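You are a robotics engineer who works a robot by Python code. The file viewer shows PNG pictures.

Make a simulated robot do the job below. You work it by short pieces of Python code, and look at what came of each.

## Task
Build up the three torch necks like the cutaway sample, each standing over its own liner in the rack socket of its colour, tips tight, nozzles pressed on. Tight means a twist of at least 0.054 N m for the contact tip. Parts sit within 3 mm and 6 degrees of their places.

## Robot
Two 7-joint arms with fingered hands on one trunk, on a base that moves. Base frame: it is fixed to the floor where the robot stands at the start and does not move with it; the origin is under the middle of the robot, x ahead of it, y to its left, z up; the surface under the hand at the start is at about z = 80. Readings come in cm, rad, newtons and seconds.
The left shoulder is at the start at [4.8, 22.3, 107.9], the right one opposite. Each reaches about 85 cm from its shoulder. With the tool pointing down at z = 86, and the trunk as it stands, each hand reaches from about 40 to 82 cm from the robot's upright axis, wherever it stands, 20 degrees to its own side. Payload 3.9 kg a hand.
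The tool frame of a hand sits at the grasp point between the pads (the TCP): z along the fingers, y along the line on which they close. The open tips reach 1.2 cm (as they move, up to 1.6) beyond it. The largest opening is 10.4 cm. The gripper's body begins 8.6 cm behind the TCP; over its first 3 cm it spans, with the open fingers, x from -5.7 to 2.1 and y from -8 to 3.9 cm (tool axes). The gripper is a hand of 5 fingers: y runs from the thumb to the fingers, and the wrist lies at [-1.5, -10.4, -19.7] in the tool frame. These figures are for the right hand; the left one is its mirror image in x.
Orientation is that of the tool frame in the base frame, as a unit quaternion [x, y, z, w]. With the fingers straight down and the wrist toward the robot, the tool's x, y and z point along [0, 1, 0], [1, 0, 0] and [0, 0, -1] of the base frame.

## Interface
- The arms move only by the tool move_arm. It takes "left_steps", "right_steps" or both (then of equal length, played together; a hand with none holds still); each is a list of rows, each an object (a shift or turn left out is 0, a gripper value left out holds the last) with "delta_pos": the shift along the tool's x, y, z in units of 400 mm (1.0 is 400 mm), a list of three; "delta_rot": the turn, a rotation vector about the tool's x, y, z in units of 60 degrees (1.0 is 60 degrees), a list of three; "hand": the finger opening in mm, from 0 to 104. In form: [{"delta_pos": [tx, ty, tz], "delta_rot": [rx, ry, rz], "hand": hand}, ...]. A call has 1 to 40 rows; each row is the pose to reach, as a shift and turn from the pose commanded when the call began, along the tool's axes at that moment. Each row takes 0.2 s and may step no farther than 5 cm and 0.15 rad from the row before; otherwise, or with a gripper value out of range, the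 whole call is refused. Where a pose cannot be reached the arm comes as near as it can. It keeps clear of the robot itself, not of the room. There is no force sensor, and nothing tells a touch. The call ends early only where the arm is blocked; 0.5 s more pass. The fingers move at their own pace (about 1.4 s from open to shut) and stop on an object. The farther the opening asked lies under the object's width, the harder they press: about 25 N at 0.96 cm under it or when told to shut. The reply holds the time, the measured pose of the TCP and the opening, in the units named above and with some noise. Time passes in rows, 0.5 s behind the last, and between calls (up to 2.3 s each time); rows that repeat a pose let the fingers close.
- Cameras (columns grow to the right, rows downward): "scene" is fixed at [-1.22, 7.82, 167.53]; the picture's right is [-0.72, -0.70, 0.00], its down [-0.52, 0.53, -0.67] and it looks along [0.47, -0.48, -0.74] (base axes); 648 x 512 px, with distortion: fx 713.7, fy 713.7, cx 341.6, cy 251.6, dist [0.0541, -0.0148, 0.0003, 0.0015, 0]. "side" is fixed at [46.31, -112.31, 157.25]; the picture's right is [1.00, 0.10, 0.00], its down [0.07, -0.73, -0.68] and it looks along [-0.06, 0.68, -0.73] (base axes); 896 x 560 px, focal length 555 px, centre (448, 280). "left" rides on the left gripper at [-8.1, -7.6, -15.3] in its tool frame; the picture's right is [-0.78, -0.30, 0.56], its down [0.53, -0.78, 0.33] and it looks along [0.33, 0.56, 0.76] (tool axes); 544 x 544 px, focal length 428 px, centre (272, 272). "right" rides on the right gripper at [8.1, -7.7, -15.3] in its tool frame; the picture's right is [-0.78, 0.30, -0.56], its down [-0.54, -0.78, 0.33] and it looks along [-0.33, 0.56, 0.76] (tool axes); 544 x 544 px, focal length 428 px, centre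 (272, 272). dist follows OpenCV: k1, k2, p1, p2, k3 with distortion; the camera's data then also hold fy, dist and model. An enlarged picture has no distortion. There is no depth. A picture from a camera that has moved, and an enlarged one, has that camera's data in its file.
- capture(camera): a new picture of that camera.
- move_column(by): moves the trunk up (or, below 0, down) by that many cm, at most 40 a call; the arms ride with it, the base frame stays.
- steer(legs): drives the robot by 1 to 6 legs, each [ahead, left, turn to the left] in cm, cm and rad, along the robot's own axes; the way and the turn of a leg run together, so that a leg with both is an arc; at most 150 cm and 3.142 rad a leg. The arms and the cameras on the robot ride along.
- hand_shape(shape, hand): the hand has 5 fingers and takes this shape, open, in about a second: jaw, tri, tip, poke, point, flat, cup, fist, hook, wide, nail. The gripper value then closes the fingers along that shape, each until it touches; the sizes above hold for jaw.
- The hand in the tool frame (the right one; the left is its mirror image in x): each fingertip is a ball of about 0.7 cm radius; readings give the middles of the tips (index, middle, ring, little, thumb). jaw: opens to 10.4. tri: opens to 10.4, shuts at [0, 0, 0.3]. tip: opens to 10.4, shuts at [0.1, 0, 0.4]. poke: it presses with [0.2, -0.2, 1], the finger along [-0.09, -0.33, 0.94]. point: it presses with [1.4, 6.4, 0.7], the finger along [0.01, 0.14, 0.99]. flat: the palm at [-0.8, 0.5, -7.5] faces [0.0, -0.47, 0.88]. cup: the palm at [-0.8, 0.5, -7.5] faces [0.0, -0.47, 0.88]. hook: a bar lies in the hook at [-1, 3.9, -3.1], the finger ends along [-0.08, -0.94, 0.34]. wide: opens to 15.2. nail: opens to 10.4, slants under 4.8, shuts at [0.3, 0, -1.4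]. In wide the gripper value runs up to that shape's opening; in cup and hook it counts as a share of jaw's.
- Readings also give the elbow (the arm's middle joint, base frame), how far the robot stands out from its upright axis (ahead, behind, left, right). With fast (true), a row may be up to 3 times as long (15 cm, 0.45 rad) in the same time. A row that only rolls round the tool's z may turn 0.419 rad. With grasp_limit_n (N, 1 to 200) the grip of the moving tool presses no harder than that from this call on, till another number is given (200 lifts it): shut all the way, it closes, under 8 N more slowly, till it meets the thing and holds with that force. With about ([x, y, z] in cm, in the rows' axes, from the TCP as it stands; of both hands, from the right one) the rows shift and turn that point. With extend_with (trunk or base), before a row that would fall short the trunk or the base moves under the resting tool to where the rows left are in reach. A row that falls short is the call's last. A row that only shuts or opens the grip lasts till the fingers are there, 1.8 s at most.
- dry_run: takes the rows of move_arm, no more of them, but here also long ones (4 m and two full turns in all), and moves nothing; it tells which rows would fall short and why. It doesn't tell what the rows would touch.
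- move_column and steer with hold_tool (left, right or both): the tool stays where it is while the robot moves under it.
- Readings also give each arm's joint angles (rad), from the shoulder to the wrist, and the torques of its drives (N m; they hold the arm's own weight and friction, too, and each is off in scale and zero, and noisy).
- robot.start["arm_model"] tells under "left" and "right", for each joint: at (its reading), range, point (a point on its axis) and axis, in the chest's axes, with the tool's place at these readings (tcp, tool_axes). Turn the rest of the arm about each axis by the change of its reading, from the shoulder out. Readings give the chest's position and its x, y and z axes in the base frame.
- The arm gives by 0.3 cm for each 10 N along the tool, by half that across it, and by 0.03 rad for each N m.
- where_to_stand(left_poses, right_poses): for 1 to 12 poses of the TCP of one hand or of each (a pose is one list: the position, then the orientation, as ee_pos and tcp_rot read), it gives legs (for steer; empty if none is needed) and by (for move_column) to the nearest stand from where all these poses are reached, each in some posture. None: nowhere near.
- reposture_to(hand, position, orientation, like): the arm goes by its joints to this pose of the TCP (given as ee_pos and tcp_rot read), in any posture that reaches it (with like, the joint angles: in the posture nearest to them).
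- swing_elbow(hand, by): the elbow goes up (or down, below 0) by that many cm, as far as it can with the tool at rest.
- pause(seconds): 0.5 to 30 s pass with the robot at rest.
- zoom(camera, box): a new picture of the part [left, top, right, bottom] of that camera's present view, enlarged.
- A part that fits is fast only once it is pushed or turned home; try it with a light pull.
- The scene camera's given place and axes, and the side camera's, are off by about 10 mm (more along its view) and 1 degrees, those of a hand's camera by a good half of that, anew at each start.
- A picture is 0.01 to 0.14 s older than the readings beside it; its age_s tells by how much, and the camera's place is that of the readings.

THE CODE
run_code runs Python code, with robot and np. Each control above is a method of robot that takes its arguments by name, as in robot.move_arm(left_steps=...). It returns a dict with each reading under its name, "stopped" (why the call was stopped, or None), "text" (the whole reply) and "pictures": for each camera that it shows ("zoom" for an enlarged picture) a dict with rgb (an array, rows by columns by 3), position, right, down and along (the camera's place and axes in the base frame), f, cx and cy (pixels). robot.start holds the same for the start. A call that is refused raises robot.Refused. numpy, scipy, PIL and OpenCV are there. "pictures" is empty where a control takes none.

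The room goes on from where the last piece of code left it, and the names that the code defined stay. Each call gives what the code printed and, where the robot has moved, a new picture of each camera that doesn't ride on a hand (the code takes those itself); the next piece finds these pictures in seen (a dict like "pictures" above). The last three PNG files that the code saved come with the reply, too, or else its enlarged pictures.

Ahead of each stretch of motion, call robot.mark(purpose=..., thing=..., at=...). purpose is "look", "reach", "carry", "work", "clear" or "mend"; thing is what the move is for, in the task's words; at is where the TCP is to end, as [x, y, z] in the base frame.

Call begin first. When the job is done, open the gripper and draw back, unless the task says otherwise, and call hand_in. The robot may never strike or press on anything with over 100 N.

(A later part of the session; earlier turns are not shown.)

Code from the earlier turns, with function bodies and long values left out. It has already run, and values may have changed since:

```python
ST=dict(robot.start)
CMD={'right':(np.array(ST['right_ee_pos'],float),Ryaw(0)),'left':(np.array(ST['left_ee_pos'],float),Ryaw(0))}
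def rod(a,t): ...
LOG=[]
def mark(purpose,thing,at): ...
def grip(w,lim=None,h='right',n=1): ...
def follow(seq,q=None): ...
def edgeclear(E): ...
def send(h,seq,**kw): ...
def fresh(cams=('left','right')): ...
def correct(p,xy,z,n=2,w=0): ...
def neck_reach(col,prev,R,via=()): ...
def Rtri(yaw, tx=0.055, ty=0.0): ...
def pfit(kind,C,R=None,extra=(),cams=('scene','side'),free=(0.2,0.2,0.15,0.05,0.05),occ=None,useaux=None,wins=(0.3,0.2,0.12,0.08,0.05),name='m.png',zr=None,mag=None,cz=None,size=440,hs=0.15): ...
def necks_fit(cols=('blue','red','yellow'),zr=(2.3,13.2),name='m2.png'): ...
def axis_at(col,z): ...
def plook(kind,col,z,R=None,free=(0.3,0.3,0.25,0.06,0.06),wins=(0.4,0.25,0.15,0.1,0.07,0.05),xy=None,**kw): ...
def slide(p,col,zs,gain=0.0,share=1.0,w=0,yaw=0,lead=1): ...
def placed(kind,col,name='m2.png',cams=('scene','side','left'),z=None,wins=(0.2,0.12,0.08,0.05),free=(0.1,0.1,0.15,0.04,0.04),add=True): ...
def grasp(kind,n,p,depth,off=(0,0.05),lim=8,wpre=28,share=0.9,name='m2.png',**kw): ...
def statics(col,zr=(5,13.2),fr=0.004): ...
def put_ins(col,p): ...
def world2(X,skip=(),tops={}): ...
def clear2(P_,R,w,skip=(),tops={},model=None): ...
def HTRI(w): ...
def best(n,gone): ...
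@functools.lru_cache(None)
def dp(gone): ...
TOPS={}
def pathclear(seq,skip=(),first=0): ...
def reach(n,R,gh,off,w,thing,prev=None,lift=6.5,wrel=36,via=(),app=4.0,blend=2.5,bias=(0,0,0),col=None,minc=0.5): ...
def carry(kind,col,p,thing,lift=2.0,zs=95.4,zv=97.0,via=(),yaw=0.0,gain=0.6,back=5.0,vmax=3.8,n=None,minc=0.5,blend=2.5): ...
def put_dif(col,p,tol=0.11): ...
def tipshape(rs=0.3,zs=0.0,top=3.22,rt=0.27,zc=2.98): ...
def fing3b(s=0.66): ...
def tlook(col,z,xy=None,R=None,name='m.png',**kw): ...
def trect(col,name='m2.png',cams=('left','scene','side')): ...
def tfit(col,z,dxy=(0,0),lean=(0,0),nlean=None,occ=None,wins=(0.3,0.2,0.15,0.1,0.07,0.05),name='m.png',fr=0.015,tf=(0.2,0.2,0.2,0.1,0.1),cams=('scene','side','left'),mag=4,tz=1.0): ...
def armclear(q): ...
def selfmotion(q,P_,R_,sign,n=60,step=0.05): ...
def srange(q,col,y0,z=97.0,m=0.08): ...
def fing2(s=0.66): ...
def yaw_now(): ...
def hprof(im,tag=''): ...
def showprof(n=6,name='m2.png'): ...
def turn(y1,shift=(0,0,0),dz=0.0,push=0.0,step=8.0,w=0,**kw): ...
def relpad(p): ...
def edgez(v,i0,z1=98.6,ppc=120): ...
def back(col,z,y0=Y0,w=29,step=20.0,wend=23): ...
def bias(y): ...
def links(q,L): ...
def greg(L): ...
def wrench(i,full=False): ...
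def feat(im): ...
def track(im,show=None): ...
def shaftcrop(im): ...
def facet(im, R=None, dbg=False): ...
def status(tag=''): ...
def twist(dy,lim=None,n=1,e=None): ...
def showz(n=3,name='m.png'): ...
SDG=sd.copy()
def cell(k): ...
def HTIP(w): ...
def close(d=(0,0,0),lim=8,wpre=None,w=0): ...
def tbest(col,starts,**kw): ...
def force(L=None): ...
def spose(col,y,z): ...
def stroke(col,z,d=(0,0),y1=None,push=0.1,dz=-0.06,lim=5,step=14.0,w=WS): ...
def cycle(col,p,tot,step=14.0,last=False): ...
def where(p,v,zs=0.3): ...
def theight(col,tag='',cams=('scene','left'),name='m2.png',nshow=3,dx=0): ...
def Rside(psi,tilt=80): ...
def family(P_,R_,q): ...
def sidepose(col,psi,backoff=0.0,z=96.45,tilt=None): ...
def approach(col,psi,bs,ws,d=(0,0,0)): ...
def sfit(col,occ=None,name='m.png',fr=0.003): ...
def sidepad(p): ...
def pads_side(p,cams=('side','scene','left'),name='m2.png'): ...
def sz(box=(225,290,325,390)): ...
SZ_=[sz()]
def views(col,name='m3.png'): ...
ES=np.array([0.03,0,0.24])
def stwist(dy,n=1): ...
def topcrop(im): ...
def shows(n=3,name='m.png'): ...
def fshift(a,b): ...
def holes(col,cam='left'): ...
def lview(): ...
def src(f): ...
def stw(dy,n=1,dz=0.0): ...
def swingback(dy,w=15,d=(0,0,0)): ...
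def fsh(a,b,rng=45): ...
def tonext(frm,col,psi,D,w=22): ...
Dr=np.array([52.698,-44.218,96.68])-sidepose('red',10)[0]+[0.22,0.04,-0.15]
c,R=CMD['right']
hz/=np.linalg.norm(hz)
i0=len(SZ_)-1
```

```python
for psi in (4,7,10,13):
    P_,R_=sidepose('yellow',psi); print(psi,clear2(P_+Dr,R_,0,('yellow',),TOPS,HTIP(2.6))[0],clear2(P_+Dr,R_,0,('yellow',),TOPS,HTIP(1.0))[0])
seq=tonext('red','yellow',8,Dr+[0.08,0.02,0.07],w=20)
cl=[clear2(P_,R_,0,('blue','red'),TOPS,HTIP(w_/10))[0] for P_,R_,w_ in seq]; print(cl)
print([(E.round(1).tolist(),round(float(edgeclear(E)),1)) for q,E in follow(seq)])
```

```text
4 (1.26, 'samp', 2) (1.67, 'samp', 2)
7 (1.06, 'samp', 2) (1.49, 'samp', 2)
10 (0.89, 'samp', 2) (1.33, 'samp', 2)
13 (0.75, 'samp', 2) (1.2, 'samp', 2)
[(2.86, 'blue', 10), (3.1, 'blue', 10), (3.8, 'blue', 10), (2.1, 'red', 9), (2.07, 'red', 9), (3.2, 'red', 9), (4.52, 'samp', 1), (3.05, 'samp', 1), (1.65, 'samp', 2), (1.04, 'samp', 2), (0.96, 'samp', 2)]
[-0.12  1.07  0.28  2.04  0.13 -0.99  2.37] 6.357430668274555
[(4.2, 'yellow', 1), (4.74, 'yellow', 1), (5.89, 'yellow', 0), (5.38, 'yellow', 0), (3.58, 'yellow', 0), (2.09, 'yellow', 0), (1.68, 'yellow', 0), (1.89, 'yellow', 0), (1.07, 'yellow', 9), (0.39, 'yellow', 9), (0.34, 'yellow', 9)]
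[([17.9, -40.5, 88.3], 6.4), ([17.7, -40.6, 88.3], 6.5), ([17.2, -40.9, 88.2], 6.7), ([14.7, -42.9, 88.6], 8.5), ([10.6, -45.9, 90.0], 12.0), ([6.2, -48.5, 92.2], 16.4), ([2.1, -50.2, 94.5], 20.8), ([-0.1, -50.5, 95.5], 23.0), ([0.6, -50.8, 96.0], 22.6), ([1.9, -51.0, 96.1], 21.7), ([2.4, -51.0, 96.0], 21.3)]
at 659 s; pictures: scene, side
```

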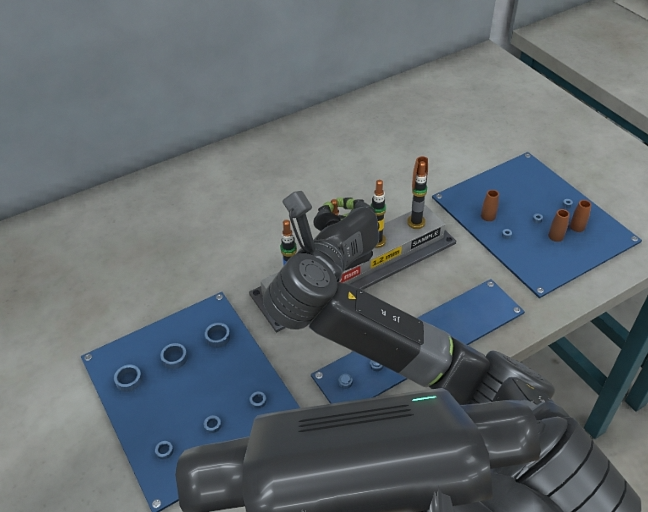

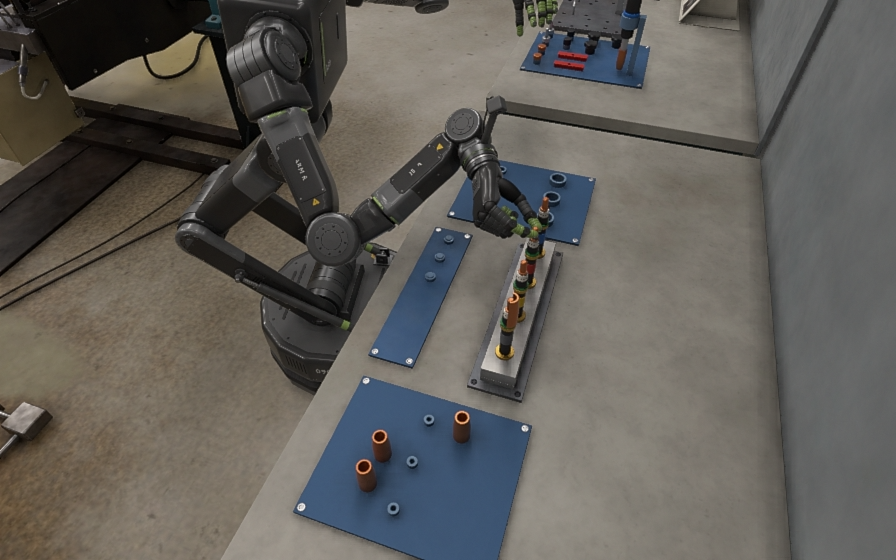

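```python
mark('reach','contact tip',seq[-1][0])
send('right',seq); fresh(); print(ST['right_elbow'],edgeclear(np.array(ST['right_elbow'])))
p=sfit('yellow'); d=pads_side(p)
c,R=CMD['right']; A=c+R@ES
tw=[(A-rod([0,0,1],np.radians(-a))@R@ES,rod([0,0,1],np.radians(-a))@R) for a in (8,16,24,32,40)]
print([(q.round(2).tolist(),round(float(edgeclear(E)),1)) for q,E in follow(tw)])
print([clear2(P_,R_,0,('yellow',),TOPS,HTIP(1.0))[0] for P_,R_ in tw])
```

```text
t 662.0 right pos [ 51.02 -51.94  96.5 ] err [-0.247 -0.    -0.1  ] roterr(deg) [ 0.223 -0.161 -0.109] w 2.11 q [-0.005, 0.853, 0.342, 2.054, 0.152, -1.035, 2.091]
[3.52, -47.22, 90.04] 17.855104625869544
tip C [ 51.297 -51.956  94.272] lean(deg) [ 0.01 -0.33] yaw 0.0 sd [0.014 0.016 0.008 0.006 0.006]
neck C [ 51.279 -51.872  82.007] lean(deg) [ 0.04 -0.38] yaw -0.0 sd [0. 0.]
    ri0:86/112 ri1:24/221 ri2:1/73 ri3:18/77 ri4:60/105 ri5:83/102 sc0:58/93 sc1:201/248 sc2:76/100 sc3:38/46 sc4:6/33 sc5:42/82 si0:39/91 si1:165/238 si2:60/84 si3:44/59 si4:14/28 si5:40/78 le0:39/79 le1:204/263 le2:73/109 le3:40/107 le4:69/103 le5:35/64 {'left': [-0.09, 0.04, 0.11], 'right': [0.16, 0.13, -0.03]} sd [0.011 0.067 0.02  0.044 0.024 0.055]
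axis at pads [-0.63 -0.09] axis [ 0.928  0.002 -0.372] base depth 0.91 true-cmd [-0.   -0.12  0.02]
neck top pushed [-0.018 -0.031  0.002] tip in neck [ 0.01  -0.001] h 94.271 rel lean [-0.  0.]
shaft minus pad middle: ahead -0.210 across -0.143 height 2.19 pads [-0.06  1.73  0.36] [-0.11 -1.59  0.34] [{'right': 0.79, 'side': 0.67, 'scene': 0.74, 'left': 0.5}, {'right': 0.68, 'side': 0.33, 'scene': 0.56, 'left': 0.54}]
[([0.1, 0.8, 0.24, 2.07, -0.02, -1.19, 2.16], 15.6), ([0.2, 0.74, 0.15, 2.07, -0.18, -1.35, 2.22], 13.3), ([0.3, 0.69, 0.05, 2.04, -0.33, -1.5, 2.26], 11.0), ([0.39, 0.63, -0.03, 1.99, -0.47, -1.62, 2.29], 8.8), ([0.48, 0.58, -0.1, 1.91, -0.6, -1.74, 2.32], 6.9)]
[(1.92, 'samp', 2), (2.5, 'samp', 2), (3.13, 'samp', 2), (3.5, 'red', 10), (2.85, 'red', 10)]
at 662 s; pictures: scene, side, m.png, m2.png
```

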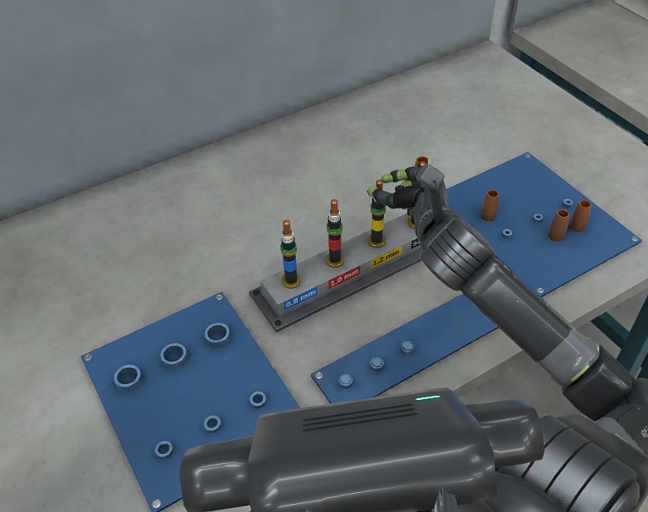

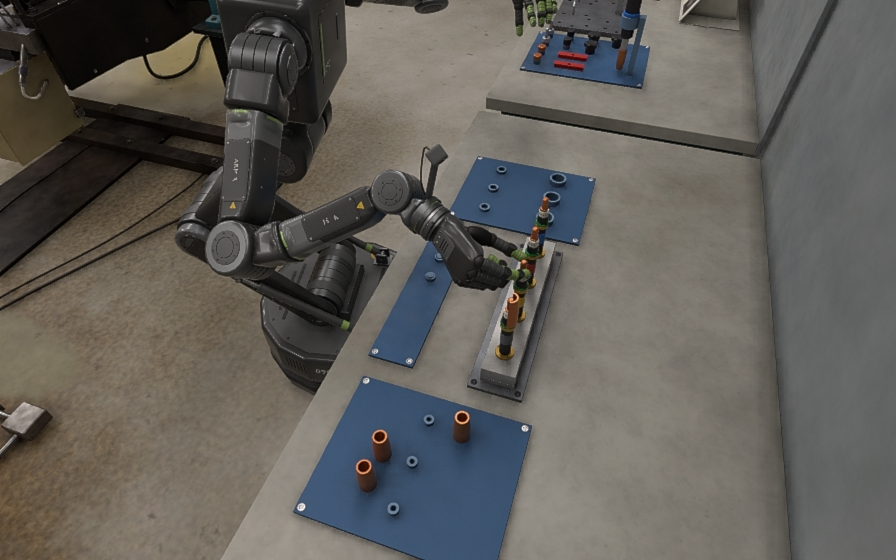

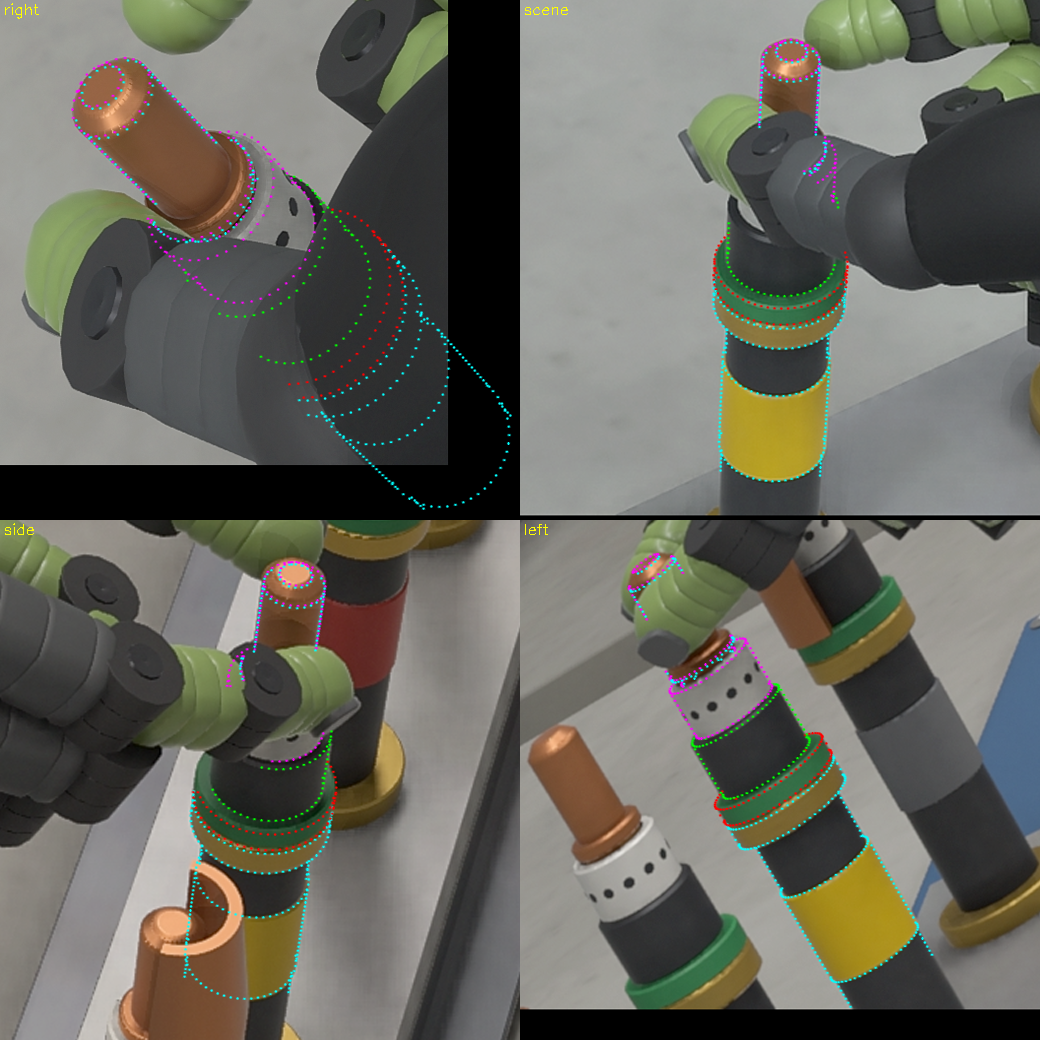

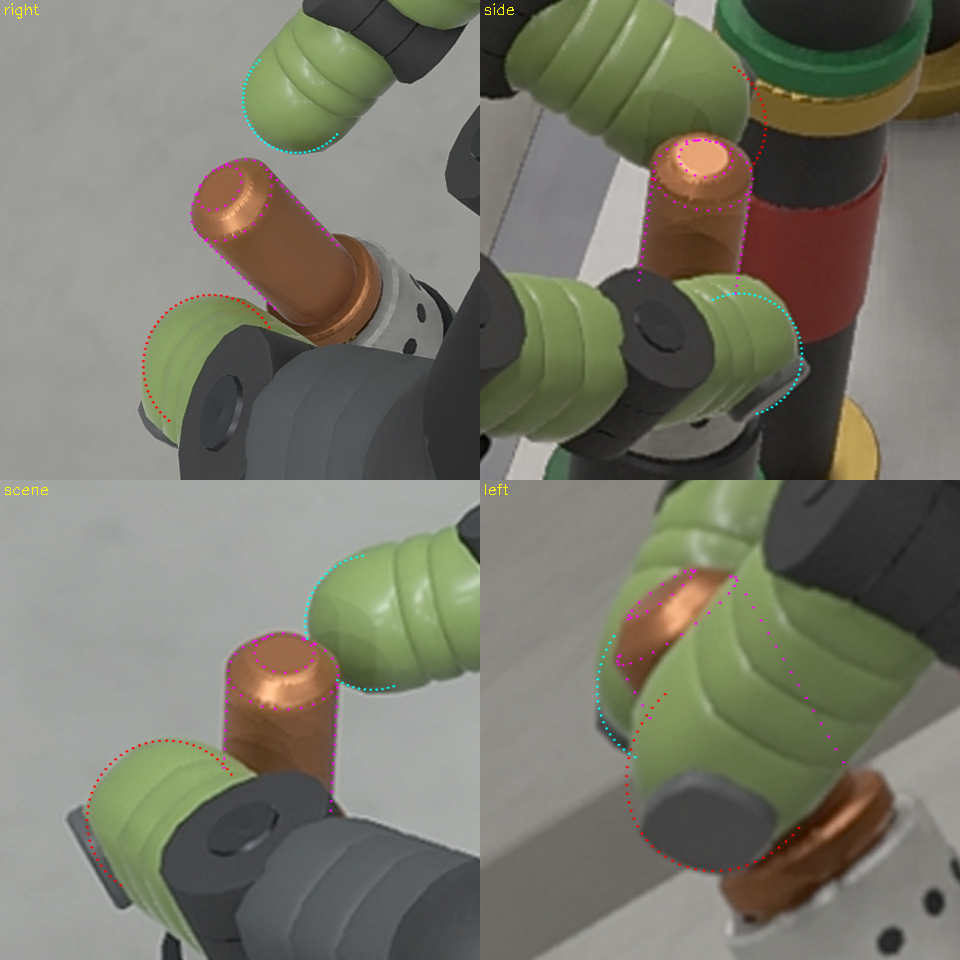

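```python
c,R=CMD['right']
mark('work','contact tip',c)
close(-0.08*R[:,1],25,wpre=16); SZ_.append(sz()); i0=len(SZ_)-1
stw(16,2,-0.12); SZ_.append(sz()); print(edgeclear(np.array(ST['right_elbow'])))
stw(7,1); SZ_.append(sz()); shows(3); print(edgeclear(np.array(ST['right_elbow'])))
for k in (-2,-1): print(fsh(SZ_[i0],SZ_[k]))
```

```text
t 663.5 right pos [ 51.09 -52.    96.6 ] err [-0.166 -0.14  -0.   ] roterr(deg) [ 0.118 -0.009 -0.175] w 1.16 q [0.0, 0.852, 0.339, 2.054, 0.15, -1.038, 2.093]
[[0.14, 0.86, 0.16], [-0.99, -0.32, -5.46], [-2.49, -0.65, -6.22], [-3.59, -0.76, -6.74], [0.15, -1.08, 0.14]]
t 664.4 right pos [ 51.21 -51.99  96.53] err [-0.046 -0.195  0.05 ] roterr(deg) [ 0.151 -0.282 -0.043] w 1.16 q [0.197, 0.737, 0.15, 2.075, -0.182, -1.358, 2.215]
psi -7.97 [0.09, 0.91, 0.32] [-0.04, -1.04, 0.16] F [-0.7  1.3  2.9]
13.191883307449736
t 665.2 right pos [ 51.2  -51.79  96.61] err [-0.061 -0.023  0.13 ] roterr(deg) [ 0.231 -0.083  0.058] w 1.11 q [0.283, 0.695, 0.065, 2.056, -0.311, -1.487, 2.253]
psi -14.84 [0.09, 0.91, 0.32] [0.1, -0.81, 0.11] F [0.5 0.9 2.2]
shaft shift px 21 13 0.75
shaft shift px 19 7 0.75
shaft shift px 21 4 0.72
11.155979605794023
{'idx': (1.7, -2.1, 0.96), 'th': (6.8, -5.0, 0.98), 'thj': (5.7, -4.0, 0.96)}
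{'idx': (1.4, -3.3, 0.95), 'th': (13.1, -8.6, 0.96), 'thj': (10.7, -6.0, 0.91)}
at 665 s; pictures: scene, side, m.png
```

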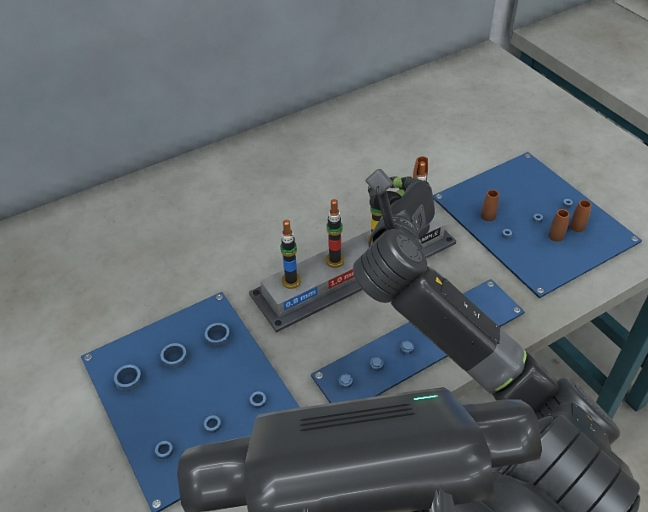

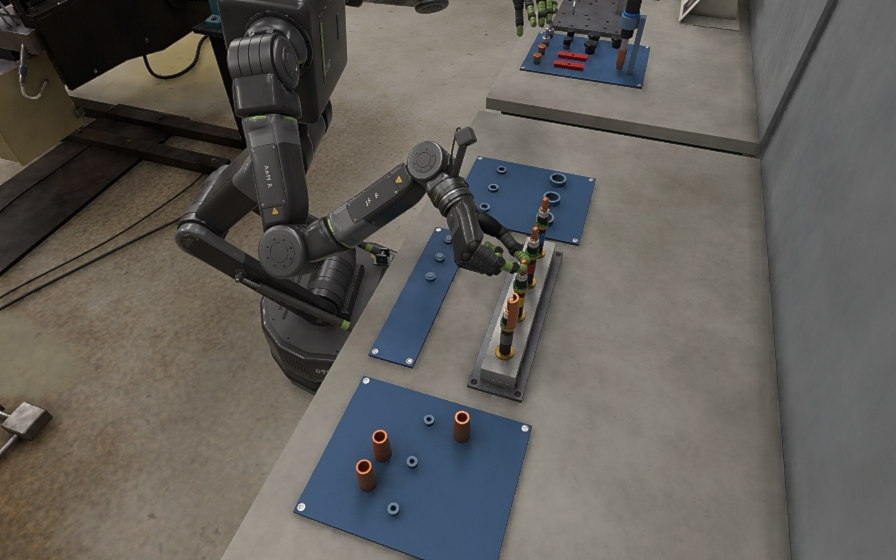

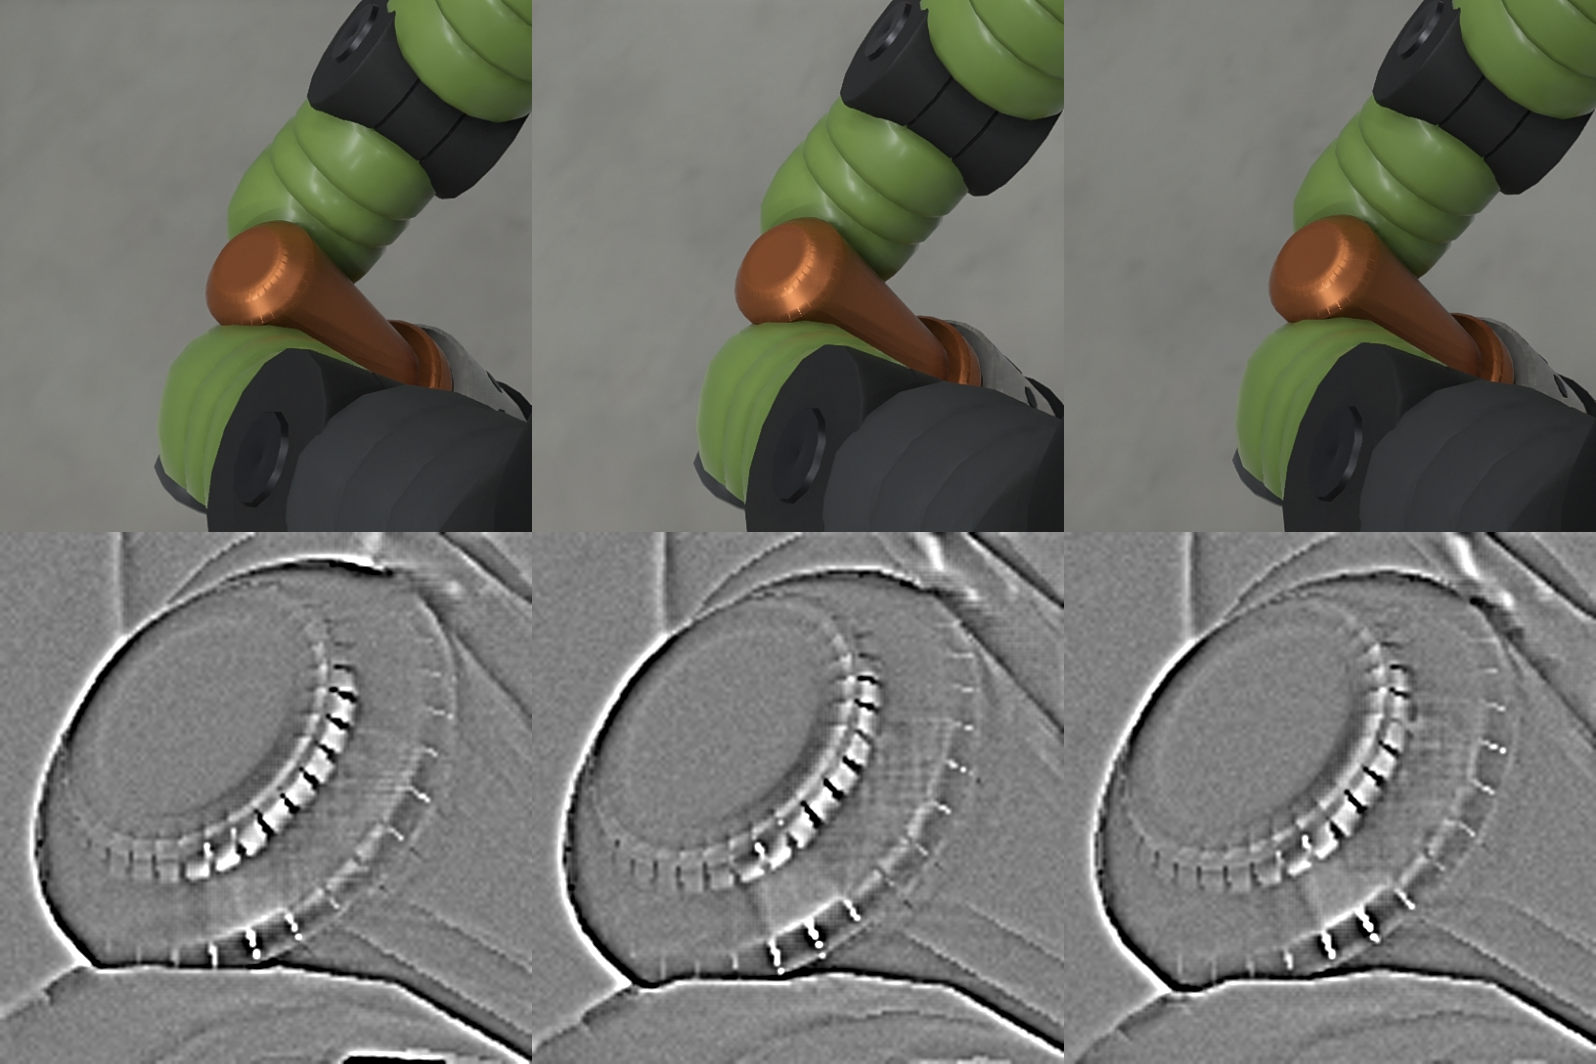

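```python
stw(8,1); SZ_.append(sz()); print(edgeclear(np.array(ST['right_elbow'])))
stw(8,1); SZ_.append(sz()); shows(3); print(edgeclear(np.array(ST['right_elbow'])))
for k in (-2,-1): print(fsh(SZ_[i0],SZ_[k]))
```

```text
t 666.0 right pos [ 51.23 -51.77  96.59] err [-0.042 -0.033  0.11 ] roterr(deg) [-0.029 -0.282  0.056] w 1.1 q [0.377, 0.63, -0.014, 2.005, -0.459, -1.609, 2.279]
psi -22.91 [0.09, 0.91, 0.32] [0.1, -0.81, 0.11] F [1.5 0.8 2.9]
8.954075985069753
t 666.6 right pos [ 51.21 -51.82  96.55] err [-0.077 -0.112  0.07 ] roterr(deg) [ 0.015 -0.44   0.299] w 1.11 q [0.466, 0.583, -0.087, 1.937, -0.583, -1.723, 2.316]
psi -30.61 [0.18, 1.04, 0.37] [0.1, -0.81, 0.11] F [1.7 0.3 3.5]
shaft shift px 21 4 0.72
shaft shift px 20 -1 0.74
shaft shift px 24 -6 0.78
7.041988765973066
{'idx': (-1.1, -5.0, 0.94), 'th': (15.0, -12.9, 0.95), 'thj': (12.2, -9.0, 0.84)}
{'idx': (-2.2, -7.1, 0.93), 'th': (17.3, -17.6, 0.93), 'thj': (14.0, -12.8, 0.74)}
at 667 s; pictures: scene, side, m.png
```

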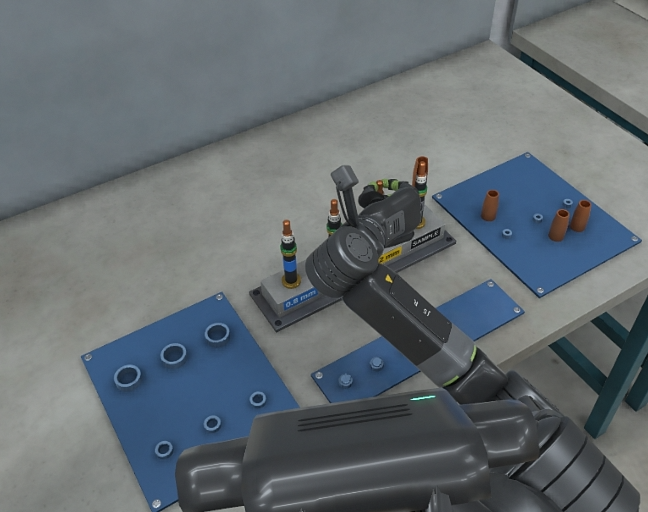

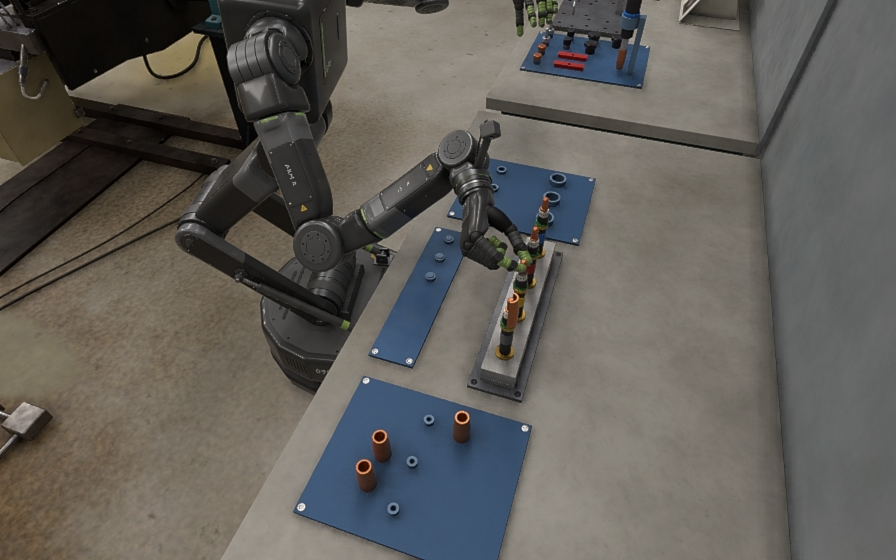

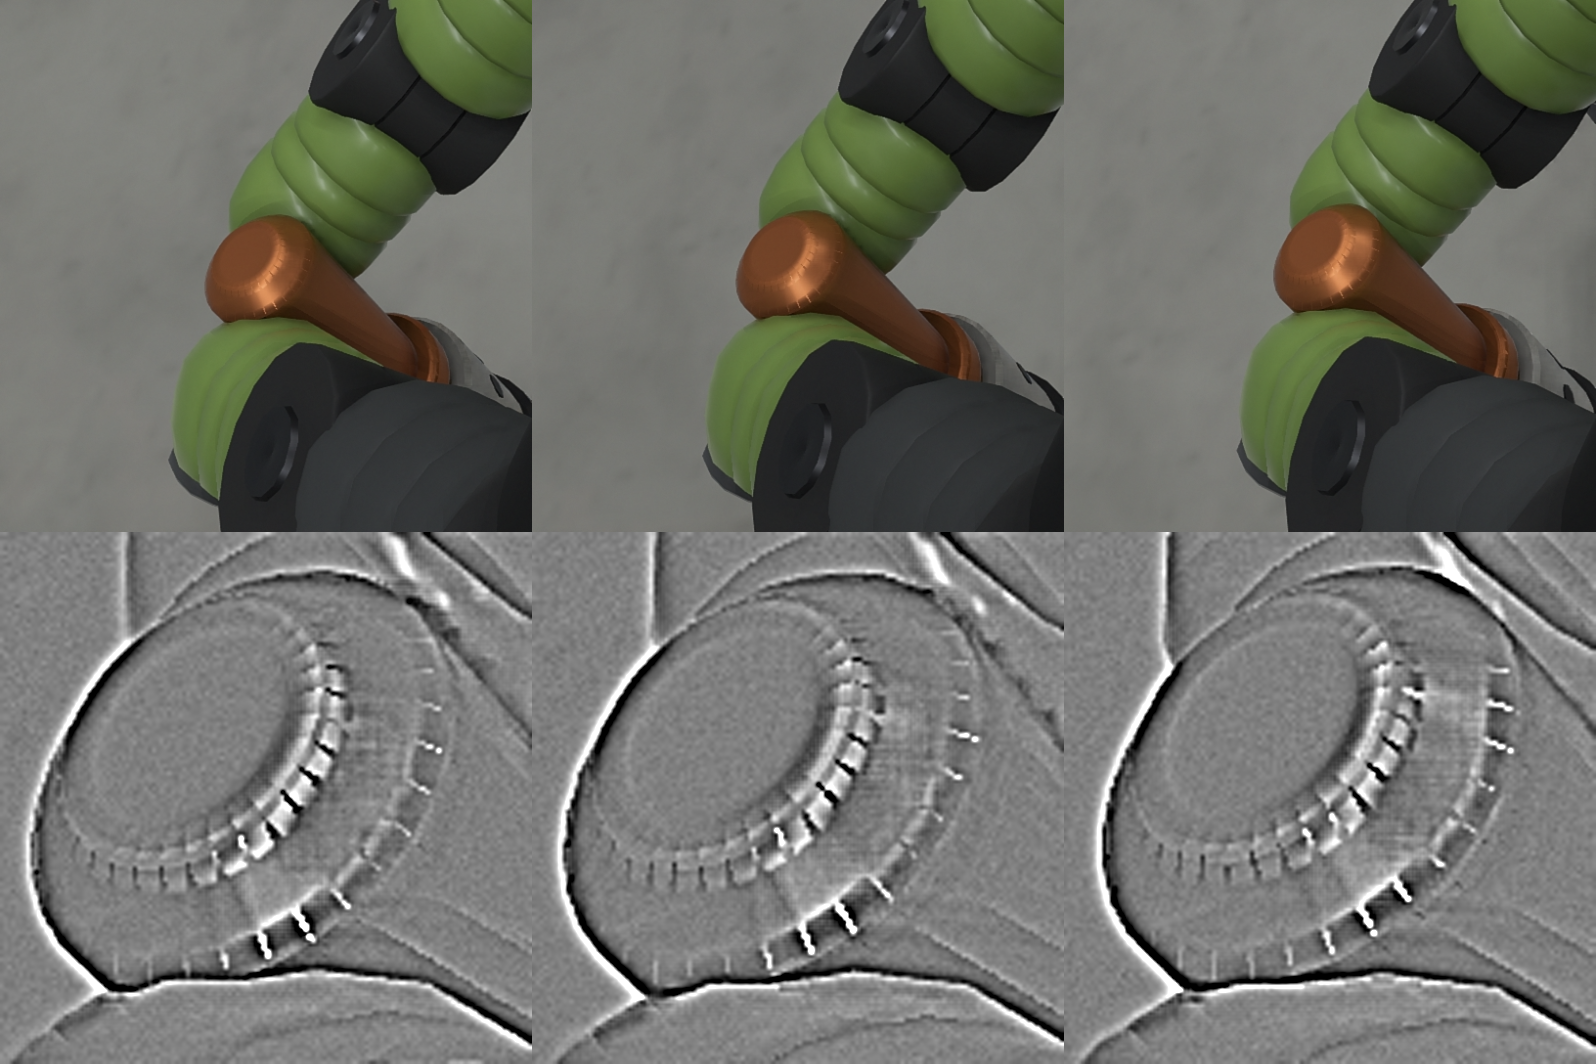

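```python
stw(7,1); SZ_.append(sz()); shows(3); print(edgeclear(np.array(ST['right_elbow'])),ST['right_elbow'])
for k in (-2,-1): print(fsh(SZ_[i0],SZ_[k]))
```

```text
t 667.3 right pos [ 51.27 -51.7   96.57] err [-0.033 -0.016  0.09 ] roterr(deg) [ 0.304 -0.224  0.118] w 1.15 q [0.543, 0.517, -0.12, 1.855, -0.703, -1.803, 2.323]
psi -37.73 [0.14, 0.93, 0.32] [-0.02, -0.84, 0.09] F [ 2.9 -0.5  3. ]
shaft shift px 20 -1 0.74
shaft shift px 24 -6 0.78
shaft shift px 34 -7 0.78
5.405771401491533 [17.99, -38.45, 86.41]
{'idx': (-2.2, -7.1, 0.93), 'th': (17.3, -17.6, 0.93), 'thj': (14.0, -12.8, 0.74)}
{'idx': (-3.6, -7.0, 0.91), 'th': (21.8, -21.6, 0.88), 'thj': (16.9, -13.3, 0.62)}
at 667 s; pictures: scene, side, m.png
```

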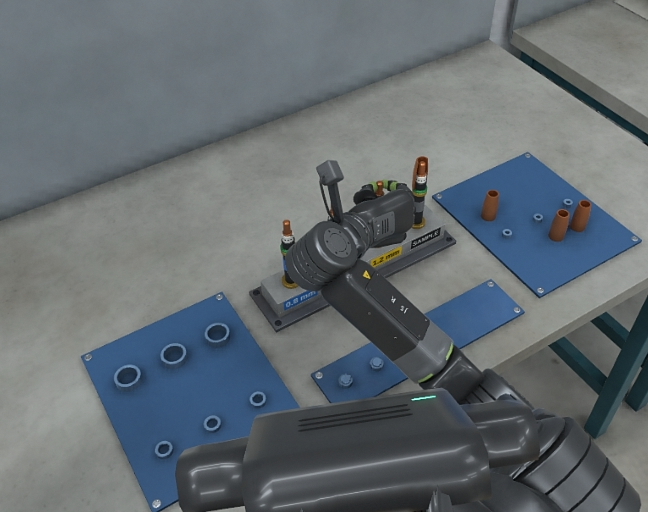

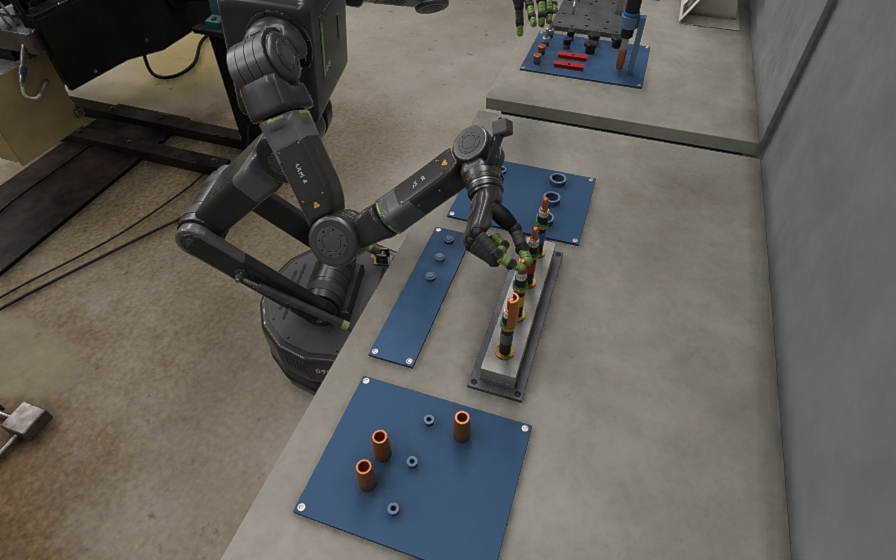

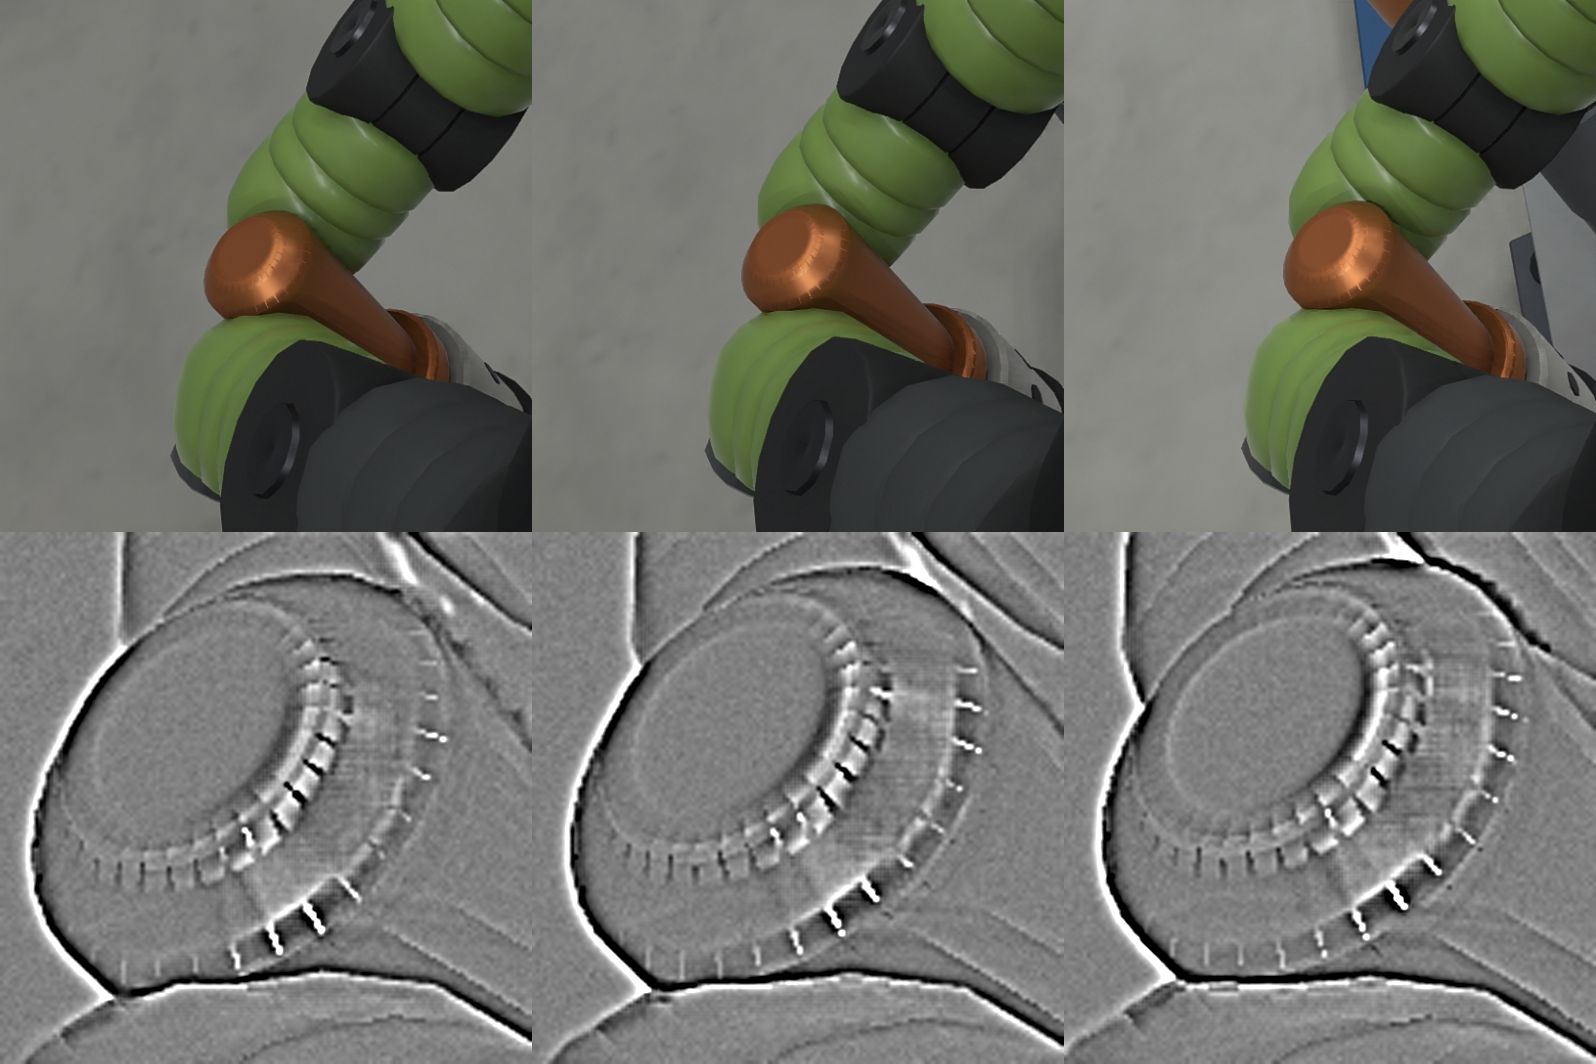

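```python
import time
t0=time.time(); RD=[robot.capture(camera='right') for _ in range(8)]; print(time.time()-t0)
print([k for k in RD[0] if k!='pictures'])
for r_ in RD: print(r_.get('time_s'),r_.get('right_joint torques'),r_.get('right_joint angles'))
for L in LOG[-8:]: print(L.get('time_s'),L['right_joint torques'])
print(SDG)
```

```text
2.71247935295105
['stopped', 'text', 'taken']
None None None
None None None
None None None
None None None
None None None
None None None
None None None
None None None
658.8 [9.26, 5.19, 3.57, 2.81, -1.0, -0.21, -0.24]
662.0 [5.69, 10.89, 5.03, 3.6, -1.09, 0.69, -0.15]
663.5 [6.32, 11.29, 4.81, 3.62, -1.13, 0.78, -0.18]
664.4 [6.6, 9.5, 3.59, 2.58, -0.79, 0.29, -0.3]
665.2 [6.98, 8.13, 3.31, 2.93, -1.04, 0.26, -0.25]
666.0 [8.08, 6.96, 2.79, 2.75, -0.88, -0.04, -0.19]
666.6 [8.78, 6.03, 2.64, 2.78, -0.72, -0.12, -0.28]
667.3 [9.62, 5.43, 2.39, 3.18, -0.83, -0.25, -0.27]
[0.576 0.496 0.28  0.231 0.112 0.082 0.038]
at 667 s; pictures: none, as the robot has not moved
```

```python
def yz(a,b):
    f=fsh(a,b); M=np.array([[35,-65],[-91,39.]]); return {k:(np.linalg.solve(M,v[:2]).round(3).tolist() if v else None) for k,v in f.items() if k!='thj'}
mark('clear','contact tip',CMD['right'][0])
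print(25,yz(SZ_[i0],SZ_[-1]))
for lim in (18,12):
    grip(0,lim); fresh(); SZ_.append(sz()); print(lim,yz(SZ_[i0],SZ_[-1]),ST['right_fingertips'][0],ST['right_fingertips'][4])
shows(3)
```

```text
25 {'idx': [0.131, 0.126], 'th': [0.122, -0.27]}
t 668.0 right pos [ 51.24 -51.7   96.52] err [-0.063 -0.016  0.04 ] roterr(deg) [ 0.335 -0.134  0.097] w 1.16 q [0.541, 0.517, -0.12, 1.855, -0.703, -1.805, 2.323]
18 {'idx': [0.221, 0.259], 'th': [0.196, -0.091]} [0.17, 0.95, 0.34] [0.02, -0.91, 0.08]
t 668.8 right pos [ 51.25 -51.72  96.49] err [-0.053 -0.036  0.01 ] roterr(deg) [ 0.245 -0.103  0.036] w 1.19 q [0.543, 0.517, -0.122, 1.854, -0.705, -1.805, 2.323]
12 {'idx': [-0.096, -0.016], 'th': [0.167, 0.347]} [0.09, 0.7, 0.14] [0.16, -1.1, 0.17]
shaft shift px 34 -7 0.78
shaft shift px 27 -10 0.79
shaft shift px 44 15 0.66
at 669 s; pictures: scene, side, m.png
```

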